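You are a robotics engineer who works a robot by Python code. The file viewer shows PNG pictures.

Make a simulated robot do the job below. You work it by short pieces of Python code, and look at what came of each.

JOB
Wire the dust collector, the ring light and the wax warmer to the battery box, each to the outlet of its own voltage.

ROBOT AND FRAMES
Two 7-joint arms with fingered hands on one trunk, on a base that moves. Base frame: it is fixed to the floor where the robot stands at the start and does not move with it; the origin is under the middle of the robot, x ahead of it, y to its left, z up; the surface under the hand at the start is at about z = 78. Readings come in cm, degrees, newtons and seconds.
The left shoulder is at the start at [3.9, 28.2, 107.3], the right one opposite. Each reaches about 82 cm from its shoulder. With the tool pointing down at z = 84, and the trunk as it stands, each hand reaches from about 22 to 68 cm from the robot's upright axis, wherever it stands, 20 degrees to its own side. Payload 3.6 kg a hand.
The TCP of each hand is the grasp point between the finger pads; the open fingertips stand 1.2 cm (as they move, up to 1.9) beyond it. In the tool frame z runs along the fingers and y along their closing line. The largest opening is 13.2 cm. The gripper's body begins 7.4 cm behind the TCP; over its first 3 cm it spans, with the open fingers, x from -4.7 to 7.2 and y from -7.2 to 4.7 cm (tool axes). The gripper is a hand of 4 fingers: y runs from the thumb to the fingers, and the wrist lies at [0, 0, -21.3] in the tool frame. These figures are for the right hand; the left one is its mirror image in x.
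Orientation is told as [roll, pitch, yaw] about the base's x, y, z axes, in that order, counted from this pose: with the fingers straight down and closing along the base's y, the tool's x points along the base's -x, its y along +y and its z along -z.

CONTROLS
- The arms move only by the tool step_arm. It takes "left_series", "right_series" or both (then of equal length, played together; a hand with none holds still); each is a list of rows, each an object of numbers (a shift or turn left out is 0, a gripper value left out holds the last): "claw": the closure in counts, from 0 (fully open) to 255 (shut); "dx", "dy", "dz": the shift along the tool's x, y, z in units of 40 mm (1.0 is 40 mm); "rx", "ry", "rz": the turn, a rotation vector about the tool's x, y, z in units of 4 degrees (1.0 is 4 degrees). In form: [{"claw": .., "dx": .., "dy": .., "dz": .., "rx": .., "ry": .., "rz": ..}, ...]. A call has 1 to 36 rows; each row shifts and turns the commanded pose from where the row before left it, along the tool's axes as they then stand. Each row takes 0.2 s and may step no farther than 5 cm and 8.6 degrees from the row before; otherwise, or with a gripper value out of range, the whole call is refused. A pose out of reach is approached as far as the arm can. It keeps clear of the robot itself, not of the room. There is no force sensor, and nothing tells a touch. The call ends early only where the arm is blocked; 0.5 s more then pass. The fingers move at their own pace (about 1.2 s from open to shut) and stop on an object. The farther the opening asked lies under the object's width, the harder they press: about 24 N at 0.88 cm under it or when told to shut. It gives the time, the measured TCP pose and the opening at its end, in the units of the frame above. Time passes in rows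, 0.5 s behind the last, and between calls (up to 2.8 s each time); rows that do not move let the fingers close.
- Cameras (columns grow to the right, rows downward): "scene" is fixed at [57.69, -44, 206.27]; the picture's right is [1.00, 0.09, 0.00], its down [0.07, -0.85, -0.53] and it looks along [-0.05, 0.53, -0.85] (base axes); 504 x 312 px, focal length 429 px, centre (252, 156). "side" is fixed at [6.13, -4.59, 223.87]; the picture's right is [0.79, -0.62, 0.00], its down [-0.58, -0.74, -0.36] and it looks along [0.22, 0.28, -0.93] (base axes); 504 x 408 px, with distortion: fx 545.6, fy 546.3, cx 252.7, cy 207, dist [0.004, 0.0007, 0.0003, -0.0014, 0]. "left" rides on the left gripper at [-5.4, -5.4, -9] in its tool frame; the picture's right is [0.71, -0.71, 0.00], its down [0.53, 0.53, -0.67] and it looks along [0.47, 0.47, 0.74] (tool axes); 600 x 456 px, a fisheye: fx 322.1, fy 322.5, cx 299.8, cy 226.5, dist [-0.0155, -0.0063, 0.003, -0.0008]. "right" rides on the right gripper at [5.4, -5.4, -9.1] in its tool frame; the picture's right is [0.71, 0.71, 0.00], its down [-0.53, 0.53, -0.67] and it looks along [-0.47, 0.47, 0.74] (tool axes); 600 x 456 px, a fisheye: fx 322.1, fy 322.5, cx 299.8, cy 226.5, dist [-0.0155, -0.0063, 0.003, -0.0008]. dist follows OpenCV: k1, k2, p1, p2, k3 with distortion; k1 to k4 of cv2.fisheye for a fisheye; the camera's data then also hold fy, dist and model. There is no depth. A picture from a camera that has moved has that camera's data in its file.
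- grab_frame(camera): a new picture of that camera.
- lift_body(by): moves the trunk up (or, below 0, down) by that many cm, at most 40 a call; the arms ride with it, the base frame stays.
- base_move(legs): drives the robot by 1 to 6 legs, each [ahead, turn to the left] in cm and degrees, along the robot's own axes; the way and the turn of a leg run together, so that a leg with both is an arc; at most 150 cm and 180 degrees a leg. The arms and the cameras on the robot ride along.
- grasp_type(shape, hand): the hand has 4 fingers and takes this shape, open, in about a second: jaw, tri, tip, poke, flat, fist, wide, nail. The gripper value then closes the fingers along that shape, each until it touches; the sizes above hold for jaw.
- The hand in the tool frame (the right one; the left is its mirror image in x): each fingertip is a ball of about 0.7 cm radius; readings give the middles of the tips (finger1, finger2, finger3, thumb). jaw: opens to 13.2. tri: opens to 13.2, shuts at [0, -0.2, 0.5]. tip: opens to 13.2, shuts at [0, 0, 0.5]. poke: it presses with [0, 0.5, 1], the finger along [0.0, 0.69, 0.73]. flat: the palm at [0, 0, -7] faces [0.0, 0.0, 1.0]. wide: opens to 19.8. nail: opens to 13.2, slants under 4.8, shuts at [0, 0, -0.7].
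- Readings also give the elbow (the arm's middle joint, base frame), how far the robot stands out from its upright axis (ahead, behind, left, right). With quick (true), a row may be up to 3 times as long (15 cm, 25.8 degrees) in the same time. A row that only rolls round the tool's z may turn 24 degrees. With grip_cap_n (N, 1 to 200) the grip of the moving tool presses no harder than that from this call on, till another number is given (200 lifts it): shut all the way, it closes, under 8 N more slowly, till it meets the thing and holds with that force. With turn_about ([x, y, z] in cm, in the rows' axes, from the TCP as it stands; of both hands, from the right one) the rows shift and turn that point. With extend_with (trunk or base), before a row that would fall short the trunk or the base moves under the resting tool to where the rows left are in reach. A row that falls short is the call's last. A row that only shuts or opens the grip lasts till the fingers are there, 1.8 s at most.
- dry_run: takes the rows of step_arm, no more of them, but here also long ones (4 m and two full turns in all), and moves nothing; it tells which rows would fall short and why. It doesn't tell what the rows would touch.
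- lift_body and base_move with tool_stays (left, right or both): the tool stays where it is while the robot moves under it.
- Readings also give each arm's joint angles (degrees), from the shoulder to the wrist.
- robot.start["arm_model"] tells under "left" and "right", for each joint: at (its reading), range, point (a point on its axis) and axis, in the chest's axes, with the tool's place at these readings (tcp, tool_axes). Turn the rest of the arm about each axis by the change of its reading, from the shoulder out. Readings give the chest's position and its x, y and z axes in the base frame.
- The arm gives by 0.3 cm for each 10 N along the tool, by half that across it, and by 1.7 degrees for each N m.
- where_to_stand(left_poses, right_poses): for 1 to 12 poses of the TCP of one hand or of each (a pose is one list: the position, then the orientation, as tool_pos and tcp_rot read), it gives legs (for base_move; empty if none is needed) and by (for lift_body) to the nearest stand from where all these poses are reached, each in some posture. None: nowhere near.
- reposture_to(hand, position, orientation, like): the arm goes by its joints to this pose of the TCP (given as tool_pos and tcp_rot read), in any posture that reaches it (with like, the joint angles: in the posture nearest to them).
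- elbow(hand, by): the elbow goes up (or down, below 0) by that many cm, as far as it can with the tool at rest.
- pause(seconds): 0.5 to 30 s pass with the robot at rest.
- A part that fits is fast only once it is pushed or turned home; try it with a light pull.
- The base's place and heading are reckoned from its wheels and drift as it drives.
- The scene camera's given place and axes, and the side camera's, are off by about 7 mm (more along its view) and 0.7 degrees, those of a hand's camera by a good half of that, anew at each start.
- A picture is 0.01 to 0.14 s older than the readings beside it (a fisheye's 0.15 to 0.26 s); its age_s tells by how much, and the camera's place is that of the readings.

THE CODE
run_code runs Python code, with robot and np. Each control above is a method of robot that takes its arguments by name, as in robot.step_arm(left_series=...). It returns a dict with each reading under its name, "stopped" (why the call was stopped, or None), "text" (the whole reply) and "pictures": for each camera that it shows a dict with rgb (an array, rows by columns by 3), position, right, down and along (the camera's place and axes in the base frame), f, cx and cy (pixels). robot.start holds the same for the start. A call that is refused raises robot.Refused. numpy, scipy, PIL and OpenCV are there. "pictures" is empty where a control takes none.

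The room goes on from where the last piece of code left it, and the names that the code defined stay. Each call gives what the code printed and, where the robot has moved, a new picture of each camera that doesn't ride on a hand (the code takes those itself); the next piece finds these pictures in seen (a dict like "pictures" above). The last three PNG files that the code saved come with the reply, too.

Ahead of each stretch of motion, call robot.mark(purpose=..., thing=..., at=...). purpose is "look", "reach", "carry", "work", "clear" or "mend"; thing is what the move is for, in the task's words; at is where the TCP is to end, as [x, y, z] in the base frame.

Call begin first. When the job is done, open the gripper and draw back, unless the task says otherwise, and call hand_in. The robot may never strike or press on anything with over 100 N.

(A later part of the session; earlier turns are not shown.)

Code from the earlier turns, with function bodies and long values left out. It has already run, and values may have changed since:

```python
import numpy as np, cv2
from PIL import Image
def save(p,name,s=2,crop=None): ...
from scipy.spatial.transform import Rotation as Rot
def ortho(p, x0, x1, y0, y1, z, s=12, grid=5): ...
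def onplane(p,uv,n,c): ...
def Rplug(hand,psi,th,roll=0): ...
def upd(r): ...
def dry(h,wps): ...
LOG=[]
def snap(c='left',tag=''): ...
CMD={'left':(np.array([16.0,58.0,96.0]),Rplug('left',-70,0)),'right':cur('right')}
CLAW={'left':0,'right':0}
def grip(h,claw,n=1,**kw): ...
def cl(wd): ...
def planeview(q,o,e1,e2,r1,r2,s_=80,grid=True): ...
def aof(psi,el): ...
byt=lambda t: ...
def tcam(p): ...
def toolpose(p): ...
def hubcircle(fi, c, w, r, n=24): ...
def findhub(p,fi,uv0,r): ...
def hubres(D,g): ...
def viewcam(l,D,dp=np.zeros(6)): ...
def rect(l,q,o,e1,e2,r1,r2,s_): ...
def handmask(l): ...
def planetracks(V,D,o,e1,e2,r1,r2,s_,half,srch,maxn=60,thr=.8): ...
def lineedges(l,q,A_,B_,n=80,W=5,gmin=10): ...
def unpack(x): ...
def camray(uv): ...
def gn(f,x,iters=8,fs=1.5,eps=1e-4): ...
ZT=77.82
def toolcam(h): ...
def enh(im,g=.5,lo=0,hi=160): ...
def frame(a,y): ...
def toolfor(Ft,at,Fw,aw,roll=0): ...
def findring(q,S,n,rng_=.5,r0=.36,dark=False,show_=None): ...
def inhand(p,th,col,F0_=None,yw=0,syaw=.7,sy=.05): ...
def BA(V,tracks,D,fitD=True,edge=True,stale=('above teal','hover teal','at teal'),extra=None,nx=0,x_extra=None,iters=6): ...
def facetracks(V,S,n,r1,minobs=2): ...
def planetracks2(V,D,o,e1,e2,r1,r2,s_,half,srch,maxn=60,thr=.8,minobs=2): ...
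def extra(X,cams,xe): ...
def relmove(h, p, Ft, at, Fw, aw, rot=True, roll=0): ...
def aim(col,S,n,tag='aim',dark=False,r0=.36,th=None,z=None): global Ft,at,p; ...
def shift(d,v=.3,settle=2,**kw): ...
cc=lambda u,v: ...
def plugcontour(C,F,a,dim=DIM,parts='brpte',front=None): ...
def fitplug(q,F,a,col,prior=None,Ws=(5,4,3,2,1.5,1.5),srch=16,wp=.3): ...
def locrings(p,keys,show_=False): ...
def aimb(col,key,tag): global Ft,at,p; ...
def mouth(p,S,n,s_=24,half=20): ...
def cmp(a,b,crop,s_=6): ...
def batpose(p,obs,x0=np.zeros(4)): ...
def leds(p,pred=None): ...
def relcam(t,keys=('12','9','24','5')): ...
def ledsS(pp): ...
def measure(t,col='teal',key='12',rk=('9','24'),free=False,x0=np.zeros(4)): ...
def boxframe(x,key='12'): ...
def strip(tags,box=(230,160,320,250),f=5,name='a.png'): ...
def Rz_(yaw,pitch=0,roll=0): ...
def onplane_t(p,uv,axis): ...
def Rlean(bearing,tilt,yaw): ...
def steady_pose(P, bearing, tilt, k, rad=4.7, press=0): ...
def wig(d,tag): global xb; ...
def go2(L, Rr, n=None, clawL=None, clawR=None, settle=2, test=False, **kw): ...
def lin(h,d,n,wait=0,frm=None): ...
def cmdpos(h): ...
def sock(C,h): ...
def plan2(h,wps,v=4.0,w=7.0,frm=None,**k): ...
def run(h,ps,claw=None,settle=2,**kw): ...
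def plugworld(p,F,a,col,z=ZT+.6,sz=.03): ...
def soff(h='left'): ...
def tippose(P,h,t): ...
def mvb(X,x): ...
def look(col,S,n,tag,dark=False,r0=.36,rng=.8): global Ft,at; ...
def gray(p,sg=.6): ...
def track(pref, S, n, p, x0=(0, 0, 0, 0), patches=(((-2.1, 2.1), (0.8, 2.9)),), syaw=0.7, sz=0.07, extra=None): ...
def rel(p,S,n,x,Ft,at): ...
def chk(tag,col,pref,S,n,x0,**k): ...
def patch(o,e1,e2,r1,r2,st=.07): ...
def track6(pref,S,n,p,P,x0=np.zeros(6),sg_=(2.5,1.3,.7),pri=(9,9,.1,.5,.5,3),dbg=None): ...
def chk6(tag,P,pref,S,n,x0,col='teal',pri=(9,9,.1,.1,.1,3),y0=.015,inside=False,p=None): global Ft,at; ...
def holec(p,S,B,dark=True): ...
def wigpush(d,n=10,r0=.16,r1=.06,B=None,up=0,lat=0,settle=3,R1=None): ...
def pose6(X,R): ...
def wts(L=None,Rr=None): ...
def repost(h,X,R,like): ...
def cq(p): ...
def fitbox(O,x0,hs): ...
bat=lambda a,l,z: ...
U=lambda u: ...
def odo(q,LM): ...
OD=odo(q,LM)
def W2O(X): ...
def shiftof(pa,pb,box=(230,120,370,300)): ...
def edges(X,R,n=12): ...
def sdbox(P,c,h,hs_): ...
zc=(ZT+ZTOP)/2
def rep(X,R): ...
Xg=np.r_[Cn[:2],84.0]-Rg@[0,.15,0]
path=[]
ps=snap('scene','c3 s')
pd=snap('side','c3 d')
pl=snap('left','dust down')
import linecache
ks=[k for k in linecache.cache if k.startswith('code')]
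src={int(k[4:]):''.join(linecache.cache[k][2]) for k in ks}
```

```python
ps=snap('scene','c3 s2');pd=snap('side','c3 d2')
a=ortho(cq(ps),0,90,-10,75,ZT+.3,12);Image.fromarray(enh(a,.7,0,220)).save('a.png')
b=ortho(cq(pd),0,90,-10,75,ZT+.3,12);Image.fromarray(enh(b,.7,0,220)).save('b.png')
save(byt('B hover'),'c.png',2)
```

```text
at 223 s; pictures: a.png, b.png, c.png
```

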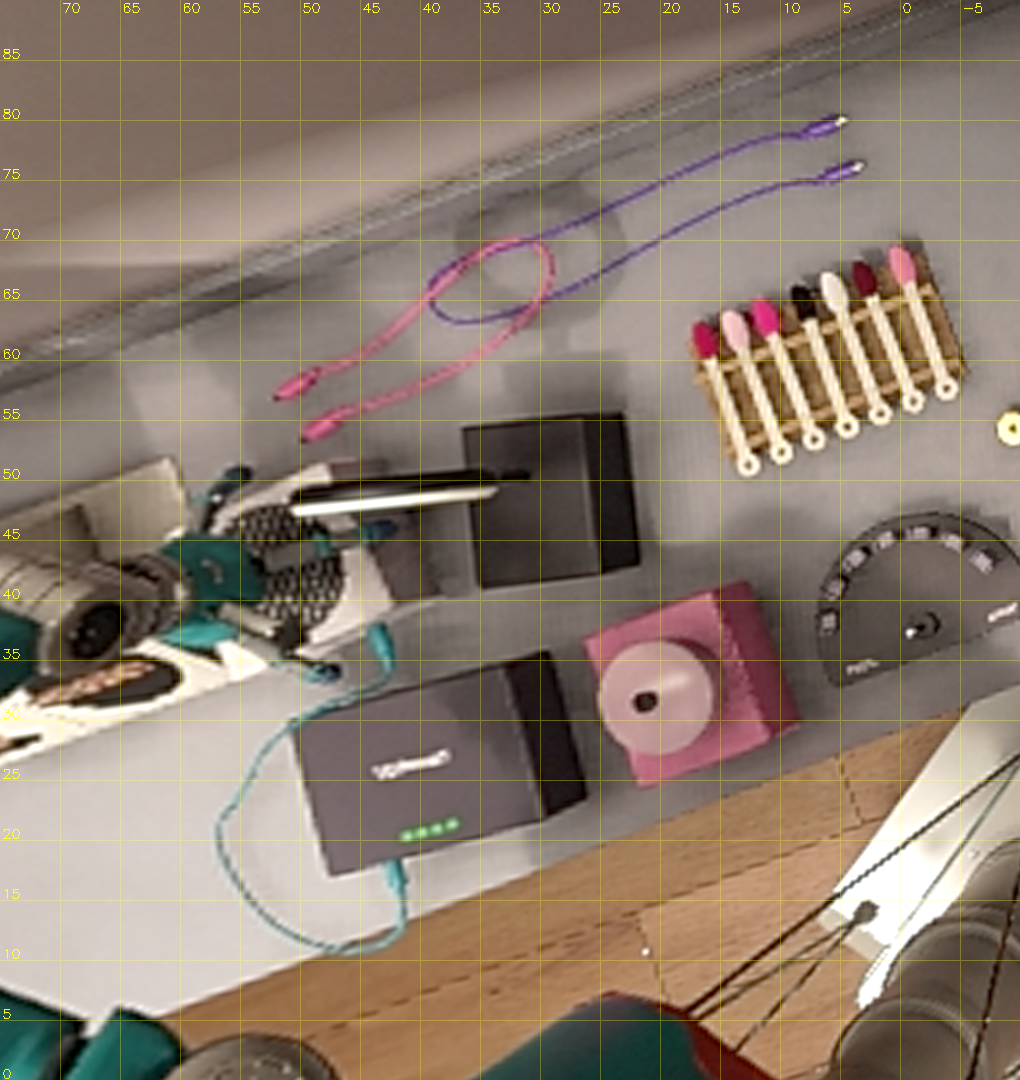

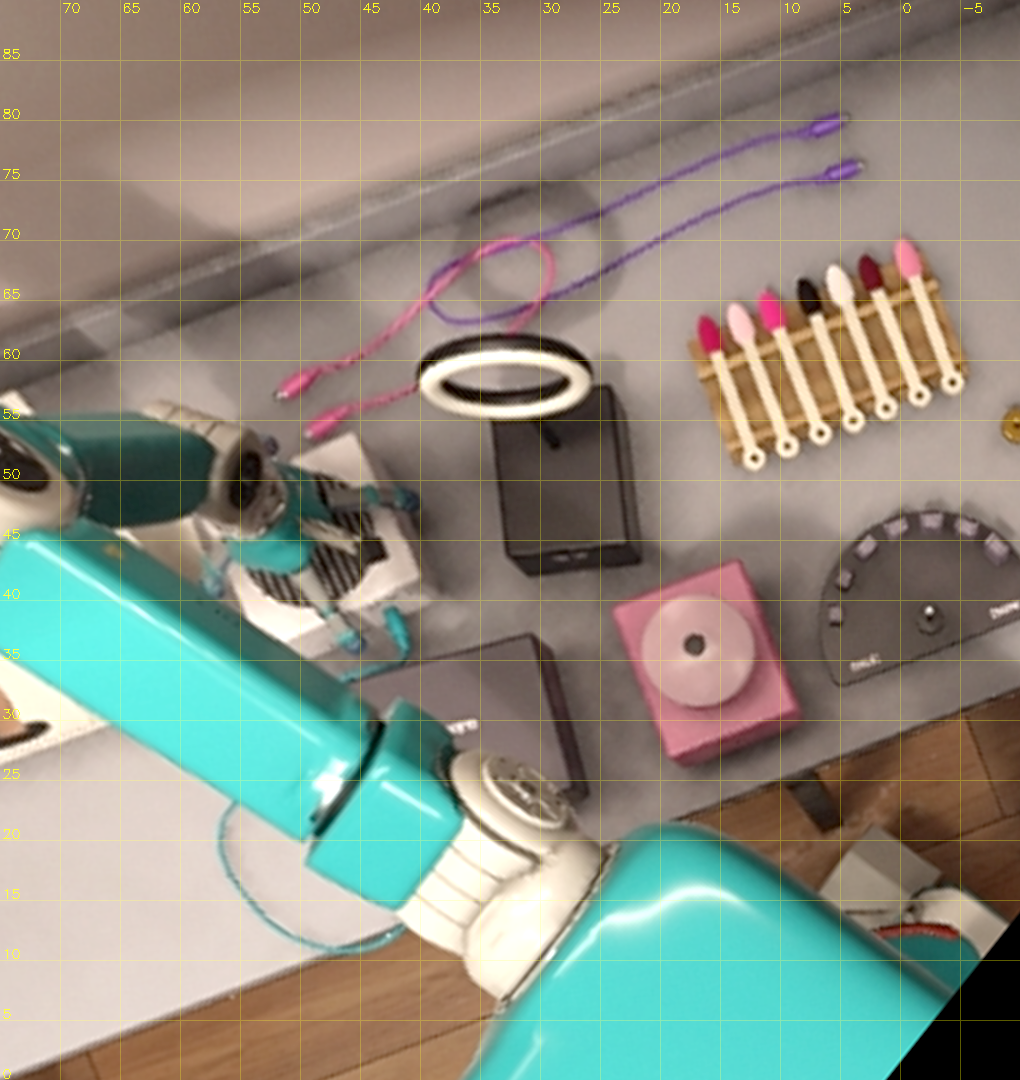

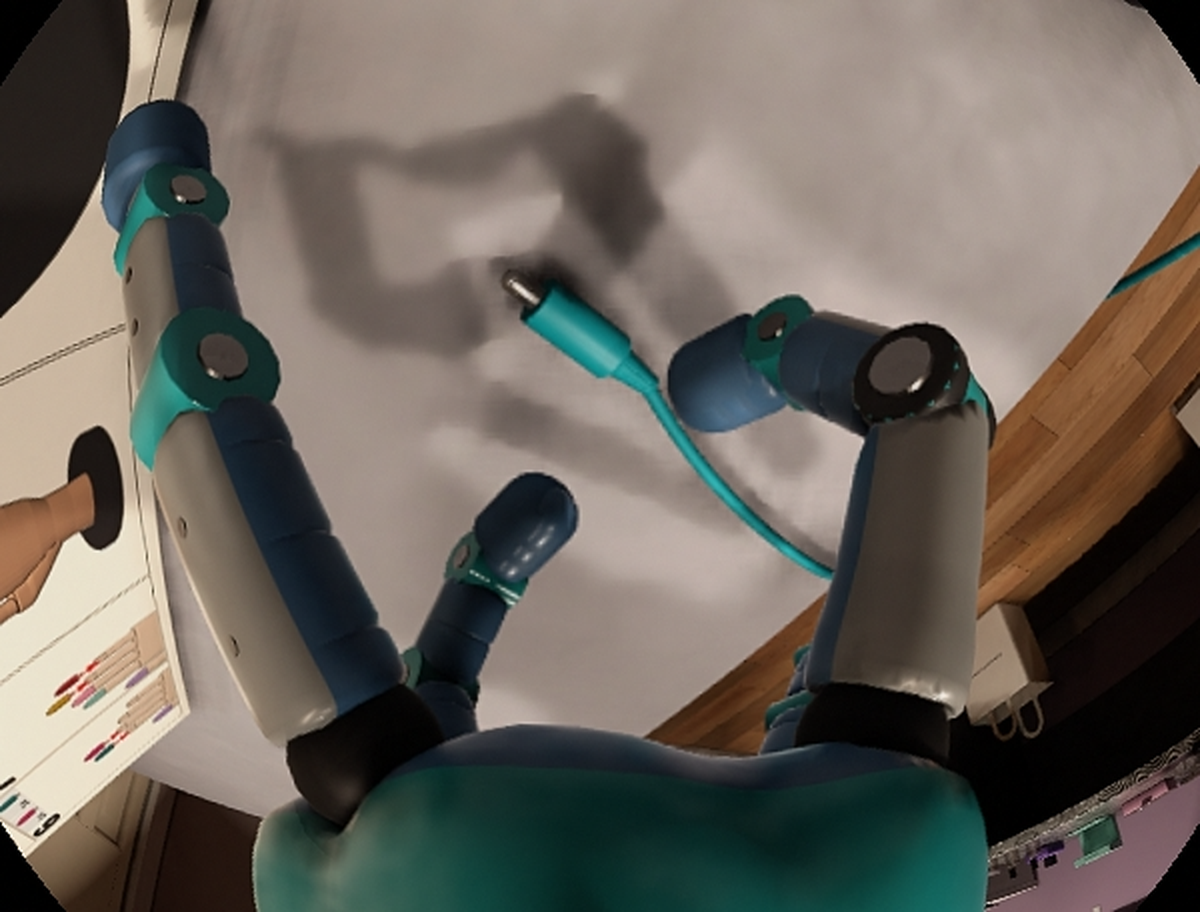

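```python
for t in ('B hover','B low','B closed'):
    p_=byt(t);print(t,p_['tips'].tolist())
qt=tcam(byt('B hover'))
for nm,u in (('DIP',(772,327)),('PIP',(897,365))):
    for xx in (-.6,-.8,-1.): print(nm,xx,onplane(qt,U(u),[1,0,0],xx).round(2))
im=planeview(qt,[0,0,0],[0,1,0],[0,0,1],(-8,8),(-9,1.5),70);Image.fromarray(im).save('a.png')
qt=tcam(byt('B closed'));im=planeview(qt,[0,0,0],[0,1,0],[0,0,1],(-8,8),(-9,1.5),70);Image.fromarray(im).save('b.png')
PP=W2O([57.4,49.9,77.9])
X0,R0=CMD['left']
for sgn,yw in ((-1,-243),(1,117),(1,-63)):
    ys=np.linspace(-66.3,yw,8)[1:]
    w=[(X0+[0,0,8],R0)]+[(X0+[0,0,8]+(PP-X0)*[1,1,0]*(i+1)/7,Rplug('left',y,0)) for i,y in enumerate(ys)]+[(PP,Rplug('left',yw,0))]
    print(yw,dry('left',w))
```

```text
B hover [[-9.64, 0.0, -1.02], [-0.02, 1.92, -0.69], [9.33, -0.02, -0.65], [0.03, -1.97, -0.7]]
B low [[-9.43, 0.08, -0.77], [0.06, 1.77, -0.75], [9.58, -0.01, -0.89], [0.0, -1.83, -0.75]]
B closed [[-9.43, 0.08, -0.77], [-0.04, 1.24, -0.72], [9.58, -0.01, -0.89], [0.03, -1.23, -0.68]]
DIP -0.6 [-0.6  -4.13 -0.96]
DIP -0.8 [-0.8  -4.19 -1.27]
DIP -1.0 [-1.   -4.25 -1.58]
PIP -0.6 [-0.6  -5.46 -3.31]
PIP -0.8 [-0.8  -5.47 -3.53]
PIP -1.0 [-1.   -5.48 -3.76]
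-243 every row is in reach
left fingertips at the last pose, as now bent (base frame): [[54.4, 56.6, 78.0], [50.8, 45.2, 78.0], [62.1, 41.6, 78.0], [65.7, 52.9, 78.0]]
117 left hand would fall short: row 8, 9 (row 8: joint 5, 7 at its end (1 is at the shoulder); short by 1.2 cm and 16.0 degrees; another posture of the arm reaches the last pose; with extend_with the robot looks for a place from which the rows are in reach)
left fingertips at the last pose, as now bent (base frame): [[54.4, 56.6, 78.0], [50.8, 45.2, 78.0], [62.1, 41.6, 78.0], [65.7, 52.9, 78.0]]
-63 every row is in reach
left fingertips at the last pose, as now bent (base frame): [[62.1, 41.5, 78.0], [65.7, 52.9, 78.0], [54.4, 56.5, 78.0], [50.8, 45.2, 78.0]]
at 223 s; pictures: scene, side, a.png, b.png
```

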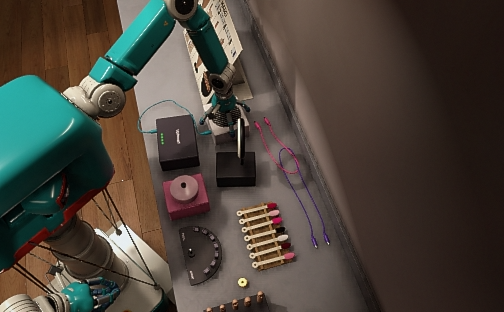

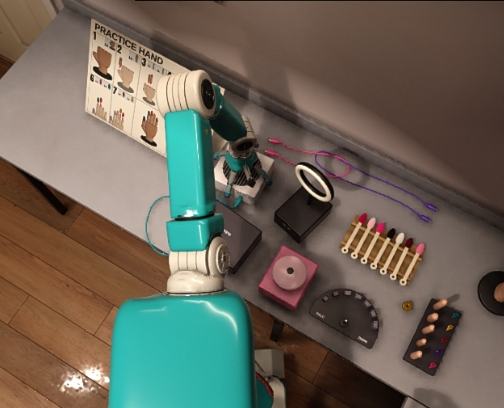

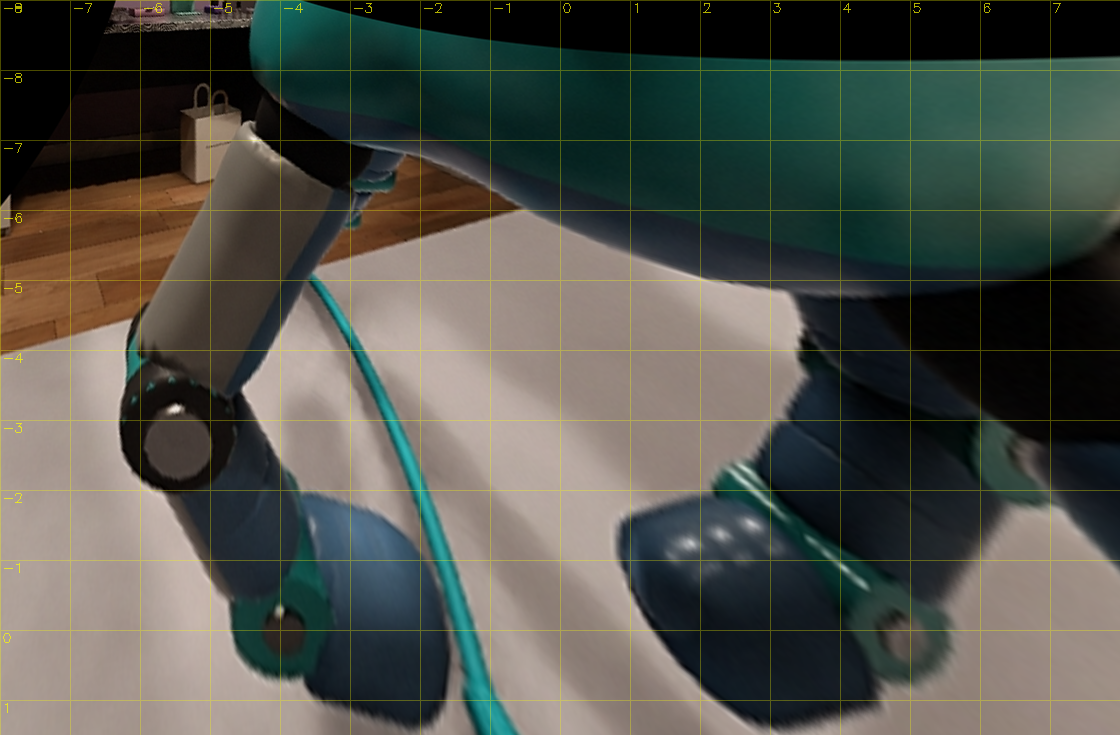

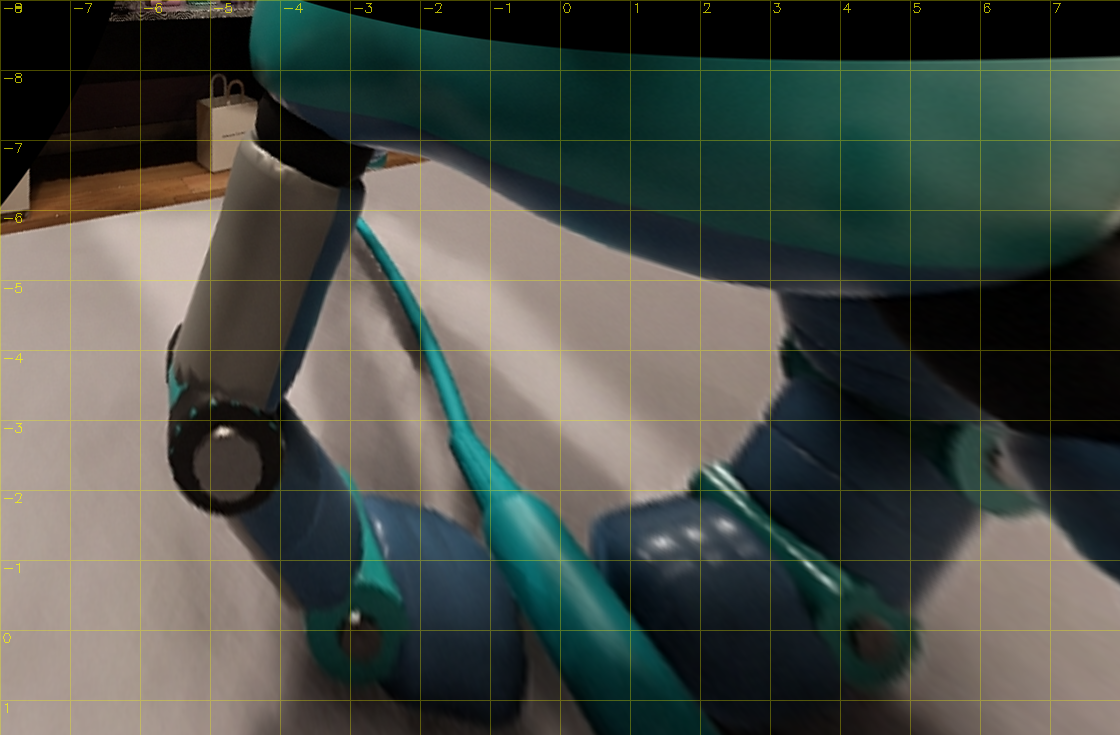

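```python
for i in sorted(src):
    for l in src[i].split('\n'):
        if ('grasp_type' in l or 'grip_cap_n' in l or "purpose='mend'" in l) and i<112: print(i,l[:230])
print([(i,l.get('tag')) for i,l in enumerate(LOG)][:60])
nw=aof(21.3,0);lw=aof(111.3,0);o=np.array([57.4,49.9,ZT])
ims=[]
for p_,oo in ((ps,o),(pd,o),(byt('dust down'),W2O(o)),(byt('regrasp hover'),W2O(o))):
    ims.append(enh(planeview(cq(p_),oo,nw,-lw,(-10,20),(-14,14),20),.7,0,200))
Image.fromarray(np.vstack([np.hstack(ims[:2]),np.hstack(ims[2:])])).save('a.png')
```

```text
6 r=robot.grasp_type(shape='nail',hand='left')
10 show(robot.grasp_type(shape='tip',hand='left'))
25 grip('left',255,grip_cap_n=8)
29 go('left',[(about(Pv,Rplug('left',19,t),off),Rplug('left',19,t)) for t in (10,20)],claw=cl(0.7),clawspan=(0,.01),w=4,grip_cap_n=2)
30 grip('left',255,n=2,grip_cap_n=14)
36 grip('left',255,n=2,grip_cap_n=7)
44 show(robot.grasp_type(shape='nail',hand='left'));CLAW['left']=0
44 go('left',wp,v=3,claw=cl(2.4),clawspan=(0,.7),settle=4,grip_cap_n=5)
47 grip('left',255,n=4,grip_cap_n=5)
60 grip('left',255,n=2,grip_cap_n=8)
60 grip('left',255,n=5,grip_cap_n=18)
100 r=upd(robot.grasp_type(shape='wide',hand='left'));CLAW['left']=0;print(ST['left_fingertips'],ST['left_grip_width'])
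103 go('left',[(Cd+[.15,.05,83.3],Rg)],claw=66,nmin=2,settle=2,grip_cap_n=200)
104 robot.mark(purpose='mend',thing='dust collector (finger caught on the battery edge)',at=[41.4,46.4,84.8])
111 r=upd(robot.grasp_type(shape='nail',hand='left'));CLAW['left']=0
111 go('left',[(PB+[0,0,81.5],Rplug('left',hB,0))],claw=cl(2.4),v=2,settle=3,grip_cap_n=5)
[(0, 'start'), (1, 'up'), (2, 'up'), (3, ''), (4, ''), (5, 'turned'), (6, 'turned'), (7, 'hover teal'), (8, 'above teal'), (9, 'above teal'), (10, 'at teal'), (11, 'at teal2'), (12, 'at teal3'), (13, 'grip teal'), (14, 'grip teal'), (15, 'edge'), (16, 'pivot20'), (17, 'pivot52'), (18, 'pivot52 firm'), (19, 'regrip open'), (20, 'regrip low'), (21, 'regrip closed'), (22, 'jaw0'), (23, 'bat view'), (24, ''), (25, ''), (26, 'nail hover'), (27, 'nail low'), (28, 'nail low2'), (29, 'nail closed'), (30, 'nail lifted'), (31, 'pre12'), (32, 'aim'), (33, 'in half'), (34, 'back'), (35, ''), (36, ''), (37, 'above A'), (38, 'at A'), (39, 'A 8N'), (40, 'A 18N'), (41, 'pre12b'), (42, 'aim2'), (43, 'push1'), (44, 'push2'), (45, 'push3'), (46, ''), (47, ''), (48, ''), (49, 'c1'), (50, 'c1r'), (51, 'c1s'), (52, 'c1d'), (53, 'unl1'), (54, 'push4'), (55, 'pull1'), (56, 'r hover'), (57, 'l hover'), (58, 'r press'), (59, 'l press')]
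at 223 s; pictures: a.png
```

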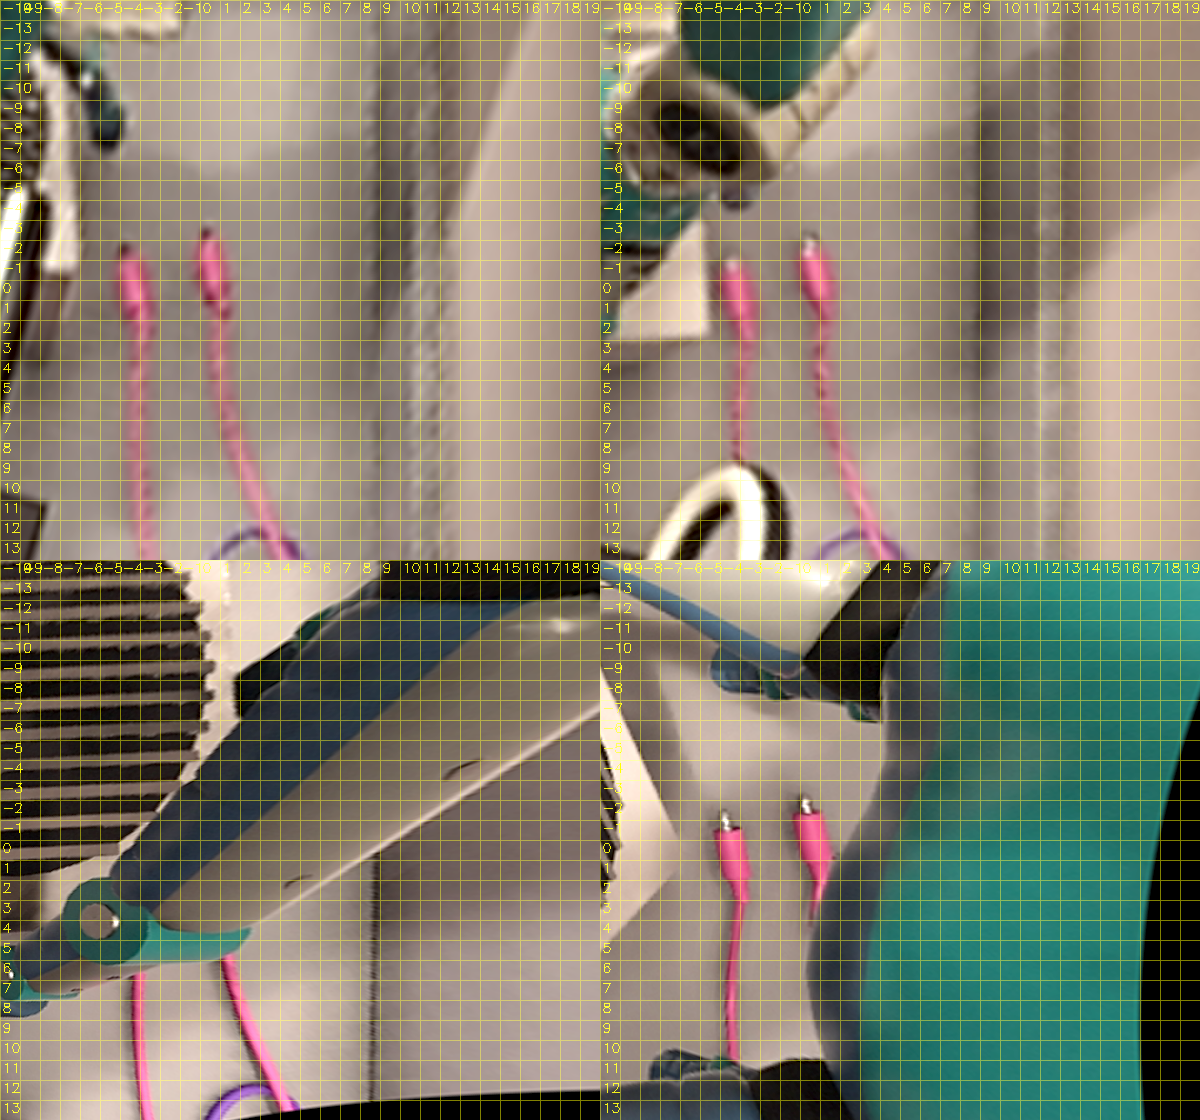

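```python
def O2W(X): X=np.array(X,float);return Rot.from_euler('z',-OD[2],degrees=True).apply(X-[40+OD[0],40+OD[1],0])+[40,40,0]
def seg(a,b,r,n=5): return [np.r_[np.array(a)+(np.array(b,float)-a)*t,r] for t in np.linspace(0,1,n)]
def handpts(shape,h='left',rad=8.4):
    S=[]
    for s in(-1,1):
        if shape=='nail':
            S+=seg([3.3*s,0,-7.5],[7.2*s,0,-4.9],.85)+seg([7.2*s,0,-4.9],[9.5*s,0,-.8],.75)
            S+=seg([0,3.5*s,-7.3],[0,5.5*s,-3.5],.85)+seg([0,5.5*s,-3.5],[0,4.2*s,-1.27],.75,3)+seg([0,4.2*s,-1.27],[0,1.9*s,-.72],.7,3)
        else:
            k=max(5.2,rad*.45+3.4);tz=.5 if rad<7.5 else -.2
            S+=seg([3.3*s,0,-7.5],[k*s,0,-4],.85)+seg([k*s,0,-4],[rad*s,0,tz],.72)+seg([0,3.3*s,-7.5],[0,k*s,-4],.85)+seg([0,k*s,-4],[0,rad*s,tz],.72)
    for a in np.radians(np.arange(0,360,45)): S+=[[3*np.cos(a),3*np.sin(a),-9.2,1.8]]
    S+=seg([0,0,-12],[0,0,-17],3.6,3)+[[0,0,-21.3,5]]
    m=1 if h=='right' else -1
    S+=[[5.4*m,-5.4,-9.3,1.7]]+seg([5.4*m,-5.4,-10],[2.5*m,-2.5,-13],1.,3)
    return np.array(S,float)
BOX={'bat':([27.1,36.3,zc],15.4,[6.3,8.75,3.45]),'ringbox':([48.5,27.4,zc],7,[6.3,4.75,3.45]),'dust':([42.9,47,zc+.2],24.6,[6.25,6.85,3.65]),'wax':([33.9,15.4,zc],20.5,[6.3,5.35,3.45]),
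     'rack':([59.5,6,ZT+1.5],18,[7.5,10,2]),'dial':([39,-2.5,ZT+1.5],18,[6.5,10,3])}
RING=[np.array([50.6,27.5,101.5]),7.,6.6,1.1]
def clear(S,skip=()):
    P=O2W(S[:,:3]);r=S[:,3];d={}
    for k,(c,hh,hs_) in BOX.items(): d[k]=sdbox(P,np.array(c),hh,np.array(hs_))
    d['pot']=np.maximum(np.hypot(P[:,0]-34,P[:,1]-15.4)-4.4,P[:,2]-88.7);d['knob']=np.linalg.norm(P-[34,15.4,89.3],axis=1)-1
    Q=Rot.from_euler('z',-RING[1],degrees=True).apply(P-RING[0]);d['ring']=np.hypot(np.hypot(Q[:,1],Q[:,2])-RING[2],Q[:,0])-RING[3]
    d['pole']=np.linalg.norm(Q-np.c_[0*r,0*r,np.clip(Q[:,2],-16.8,-7)],axis=1)-.5
    Q=Rot.from_euler('z',-19.6,degrees=True).apply(P-[32.9,54.7,ZT]);n1=np.array([-26.2,8.6])/27.6;n2=np.array([26.2,10.8])/28.3
    d['stand']=np.maximum.reduce([-Q[:,1],Q[:,[0,2]]@n1,(Q[:,[0,2]]-[19.4,0])@n2,Q[:,2]-26.5])
    u=(P[:,:2]-[57.4,49.9])@aof(21.3,0)[:2];d['wall']=np.minimum(10.4-u,np.maximum(8.6-u,P[:,2]-84.3))
    e=(P[:,0]-(9.66-.39*(P[:,1]-50)))*.932;d['table']=np.maximum(-e,np.maximum(P[:,2]-ZT,ZT-2.8-P[:,2]))
    return {k:float((v-r).min()) for k,v in d.items() if k not in skip}
def chkpath(ps,shape,h='left',rad=8.4,lim=2.5,skip=(),extra=None):
    H=handpts(shape,h,rad);out={}
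    if extra is not None: H=np.vstack([H,extra])
    for i,(X,R) in enumerate(ps):
        for k,v in clear(np.c_[X+H[:,:3]@R.T,H[:,3]],skip).items():
            if v<out.get(k,(lim,))[0]: out[k]=(round(v,2),i)
    print('clear',out);return out
hP=117.5+OD[2]-360;PP=W2O([57.6,49.9,77.9]);aP=aof(hP,0)
X0,R0=CMD['left'];RV=lambda y:Rplug('left',y,0)
A=plan2('left',[(X0+[0,0,3.2],R0),(W2O([47,46.6,88.6]),RV(-95)),(W2O([51.5,46.6,88.8]),RV(-130))],v=2.2,w=8)
chkpath(A,'wide');
Bp=plan2('left',[(W2O([54.5,46.6,88.5]),RV(-180)),(W2O([57.6,46.4,87.2]),RV(-225)),(PP-4*aP+[0,0,4.2],RV(hP))],v=2.2,w=8,frm=A[-1])
chkpath([A[-1]]+Bp,'nail');print(len(A),len(Bp))
chkpath([(PP-t*aP,RV(hP)) for t in (4,2,0)],'nail')
print(dry('left',A+Bp+[(PP-4*aP,RV(hP)),(PP,RV(hP))]))
```

```text
clear {'dust': (0.89, 0), 'stand': (1.53, 0)}
clear {'wall': (1.66, 16), 'dust': (2.35, 16)}
11 16
clear {'dust': (1.98, 2), 'wall': (1.5, 0), 'table': (0.1, 2)}
every row is in reach
left fingertips at the last pose, as now bent (base frame): [[54.7, 56.7, 78.0], [51.0, 45.3, 78.0], [62.2, 41.5, 78.0], [66.0, 52.8, 78.0]]
at 223 s; pictures: scene, side
```

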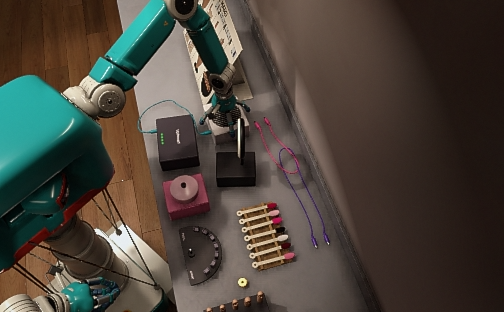

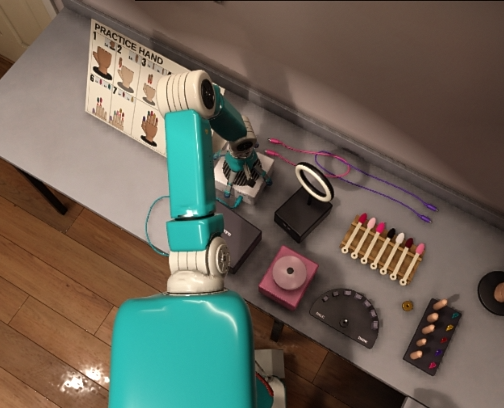

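```python
robot.mark(purpose='reach',thing='pink lead, far plug',at=[float(v) for v in PP])
run('left',A,settle=0)
r=upd(robot.grasp_type(shape='nail',hand='left'));CLAW['left']=0;print(r['stopped'],cmdpos('left'),CMD['left'][0])
n=len(Bp);run('left',Bp,claw=np.minimum(1,np.arange(1,n+1)/8)*cl(2.4),settle=3,grip_cap_n=5)
pl=snap('left','P1 hover');save(pl,'a.png',2)
F_,a_,im=plugworld(pl,W2O([56.9,51.2,78.42]),aP,'pink');Image.fromarray(im).save('b.png')
Image.fromarray(enh(ortho(cq(pl),48,72,32,62,ZT+.4,35,2),.7,0,220)).save('c.png')
```

```text
stopped: None | t 226.4 left [52.12, 45.79, 88.69] [0.0, 0.0, -129.7] w 15.51 q [40.9, 116.2, -94.1, 97.0, 119.3, -40.3, -27.9] elbow [32.49, 47.14, 131.4] chest [-3.36, 2.14, 119.98]
["left joints allow a turn about the tool's z of: [140.0, -200.0]"]
  lag [-0.15  0.03 -0.11] [0.  0.  0.3] tips [[-8.52, 0.09, -0.12], [0.07, 8.41, -0.22], [8.39, -0.03, -0.16], [-0.07, -8.38, -0.16]]
None [52.22 45.79 88.76] [52.27 45.76 88.8 ]
stopped: None | t 231.2 left [60.31, 45.58, 82.08] [-0.1, 0.1, 116.6] w 2.39 q [41.5, 96.6, -95.0, 70.3, 127.4, -44.0, -150.5] elbow [38.83, 44.36, 122.73] chest [-3.3, 2.11, 119.89]
["left joints allow a turn about the tool's z of: [20.0, -340.0]"]
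  lag [ 0.1   0.2  -0.02] [-0.04 -0.13  0.05] tips [[-9.34, 0.08, -0.65], [-0.03, 1.85, -0.76], [9.68, -0.03, -0.9], [0.02, -1.96, -0.62]]
P1 hover F [57.78 50.47 78.43] heading 122.6 el -0.2
at 231 s; pictures: scene, side, a.png, b.png, c.png
```

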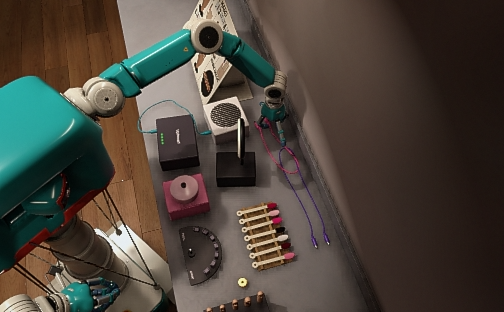

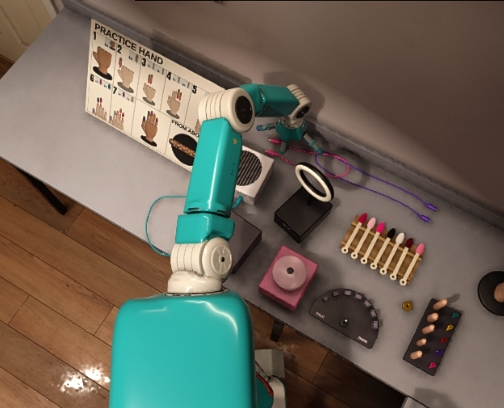

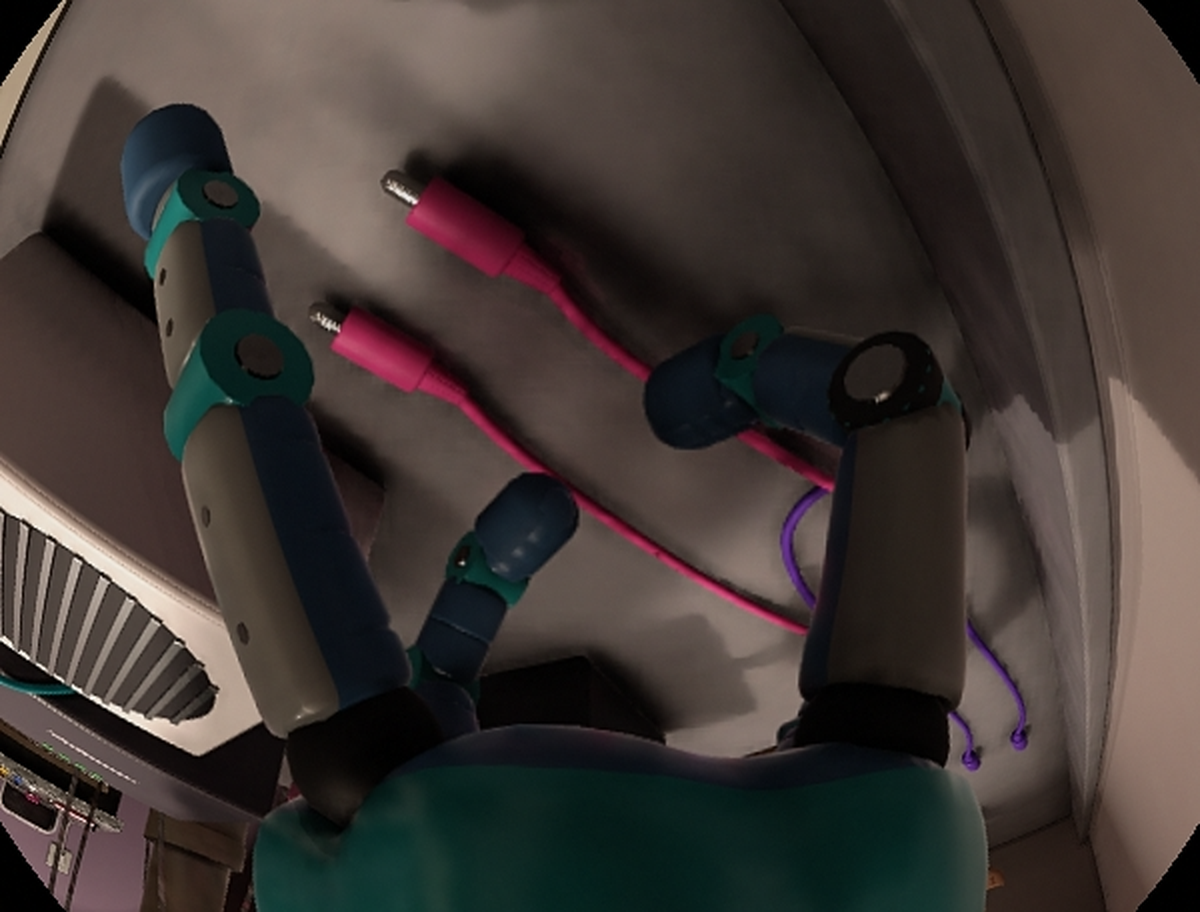

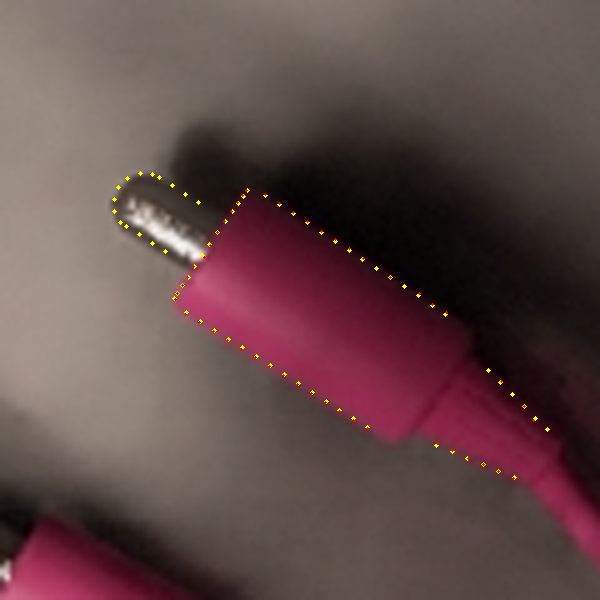

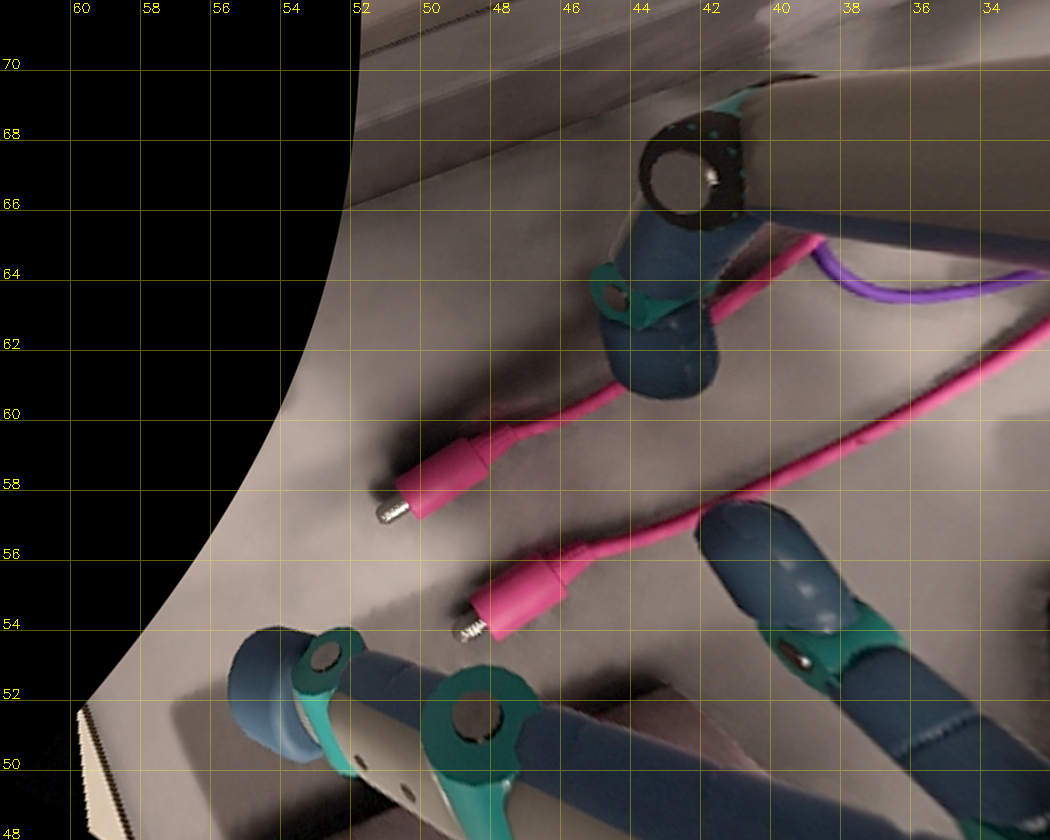

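```python
off=pl['pose'][0]-CMD['left'][0];print(off)
hP=122.3-360;aP=aof(hP,0);Pp=F_-1.5*aP;X=np.array([Pp[0]-off[0],Pp[1]-off[1],77.65]);lP=aof(hP+90,0)
ps=plan2('left',[(X-4*aP+.15*lP+[0,0,1.6],RV(116.5-360)),(X-3.8*aP+.15*lP+[0,0,.6],RV(116.5-360))],v=1.5,ease=False)
ps+=[(X-t*aP+l_*lP+[0,0,z_],RV(y-360)) for t,l_,z_,y in((3.2,.1,.55,117),(2.4,0,.55,118),(1.6,-.1,.5,119.5),(.9,-.1,.5,121),(.3,-.05,.45,122),(0,0,.3,122.3),(0,0,0,122.3))]
chkpath(ps,'nail')
run('left',ps,settle=3)
pl=snap('left','P1 low');save(pl,'a.png',2)
F2,a2,im=plugworld(pl,F_,a_,'pink');tp,tR=pl['pose'];print(tR.T@(F2-tp),tR.T@a2)
```

```text
[ 0.06  0.09 -0.09]
clear {'wall': (1.29, 1), 'table': (-0.15, 9), 'dust': (2.18, 8)}
stopped: None | t 234.3 left [58.61, 49.1, 77.94] [-0.1, 0.0, 122.3] w 2.5 q [31.4, 92.1, -92.1, 62.8, 136.1, -40.6, -155.3] elbow [38.41, 44.4, 119.68] chest [-3.38, 2.09, 119.74]
["left joints allow a turn about the tool's z of: [20.0, -340.0]"]
  lag [ 0.09 -0.    0.29] [ 0.05 -0.08 -0.  ] tips [[-9.34, 0.08, -0.65], [-0.03, 1.87, -0.74], [9.62, -0.01, -1.01], [-0.01, -1.73, -0.71]]
P1 low F [57.33 50.85 78.44] heading 128.9 el -1.9
[-2.14  0.1  -0.53] [-0.99  0.11  0.03]
at 234 s; pictures: scene, side, a.png
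```

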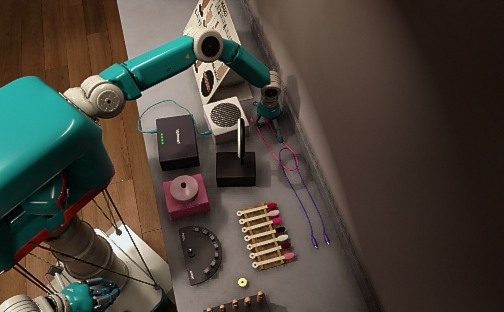

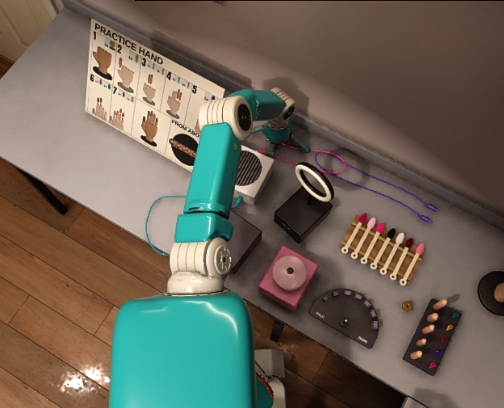

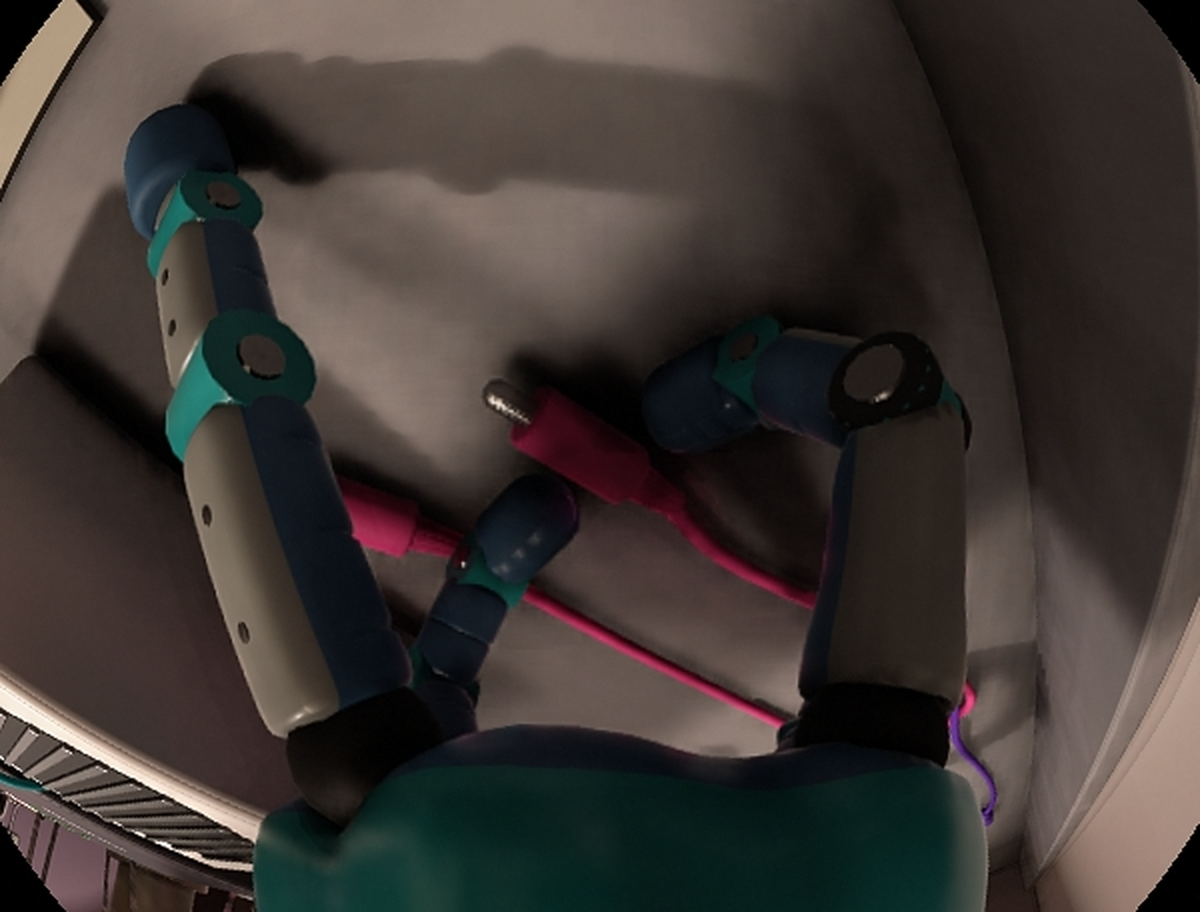

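```python
off=np.array([.06,.04,0]);hP=128-360;aP=aof(hP,0);Pp=F2-1.45*a2;X1=np.array([Pp[0]-off[0],Pp[1]-off[1],77.65]);X0=CMD['left'][0]
ps=[(X0+[0,0,.6],Rplug('left',123.5,-.7)),((X0+X1)/2+[0,0,.65],Rplug('left',126,-1)),(X1+[0,0,.5],Rplug('left',128,-.7)),(X1,Rplug('left',128,0))]
chkpath(ps,'nail');run('left',ps,settle=3)
pl=snap('left','P1 low2');save(pl,'a.png',2)
F3,a3,im=plugworld(pl,F2,a2,'pink');tp,tR=pl['pose'];print(tR.T@(F3-tp),tR.T@a3)
```

```text
clear {'dust': (2.19, 0), 'wall': (2.08, 0), 'table': (-0.15, 3), 'stand': (2.31, 2)}
stopped: None | t 236.2 left [58.04, 49.77, 77.9] [0.0, 0.3, 128.3] w 2.52 q [30.2, 92.4, -91.9, 62.4, 137.9, -40.4, -151.1] elbow [38.53, 44.77, 120.01] chest [-3.39, 2.11, 119.74]
["left joints allow a turn about the tool's z of: [20.0, -330.0]"]
  lag [-0.14  0.08  0.25] [-0.24 -0.19  0.3 ] tips [[-9.56, -0.03, -0.87], [-0.03, 1.87, -0.74], [9.62, -0.01, -1.01], [-0.01, -1.73, -0.71]]
P1 low2 F [57.15 50.84 78.44] heading 130.3 el -4.7
[-1.4   0.05 -0.5 ] [-1.    0.03  0.08]
at 236 s; pictures: scene, side, a.png
```

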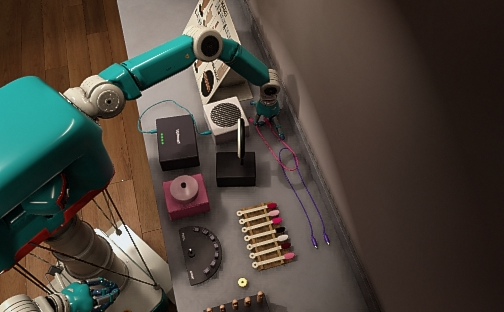

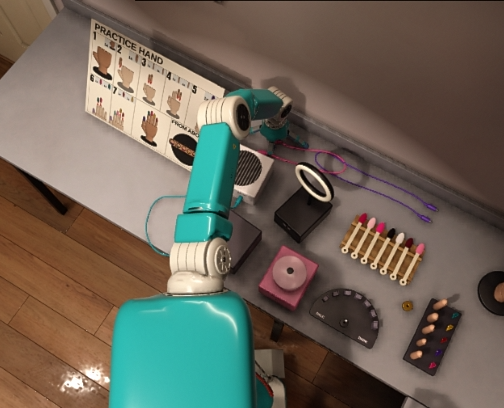

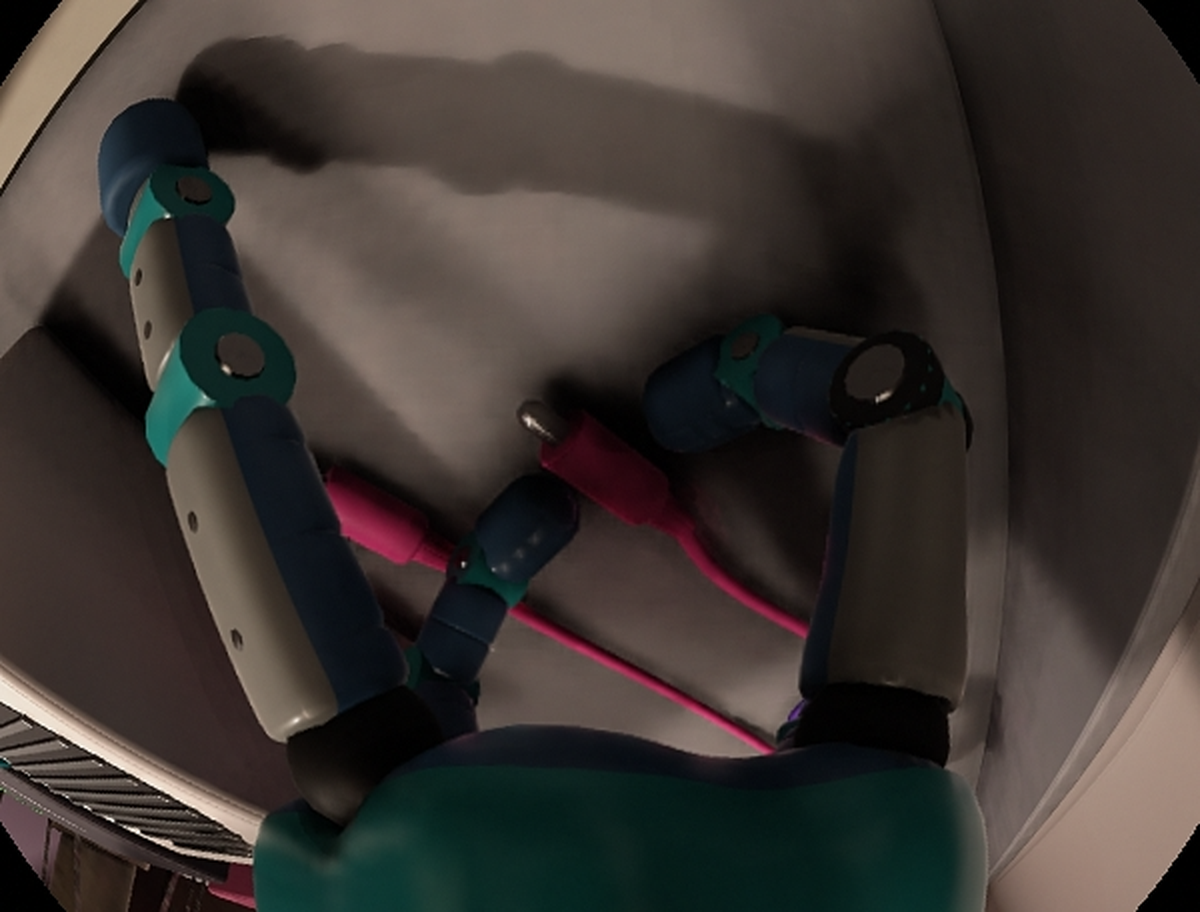

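```python
grip('left',255,grip_cap_n=5)
pl=snap('left','P1 closed');Ft,at,im=inhand(pl,0,'pink');Image.fromarray(im).save('b.png');strip(['B closed','P1 low2','P1 closed'],(230,160,360,290),f=4)
```

```text
stopped: None | t 236.9 left [58.09, 49.75, 77.88] [0.0, 0.3, 128.3] w 1.24 q [30.2, 92.4, -91.8, 62.4, 137.9, -40.4, -151.1] elbow [38.53, 44.77, 120.01] chest [-3.37, 2.11, 119.74]
["left joints allow a turn about the tool's z of: [20.0, -330.0]"]
[[-9.52, 0.05, -0.79], [0.07, 1.17, -0.83], [9.62, -0.01, -1.01], [-0.01, -1.16, -0.81]]
P1 closed F [-1.29  0.   -0.66] pitch -1.0 yaw 0.0 ahead 1.30 offset [ 0.01 -0.   -0.33] depth -0.33
at 237 s; pictures: scene, side, b.png, a.png
```

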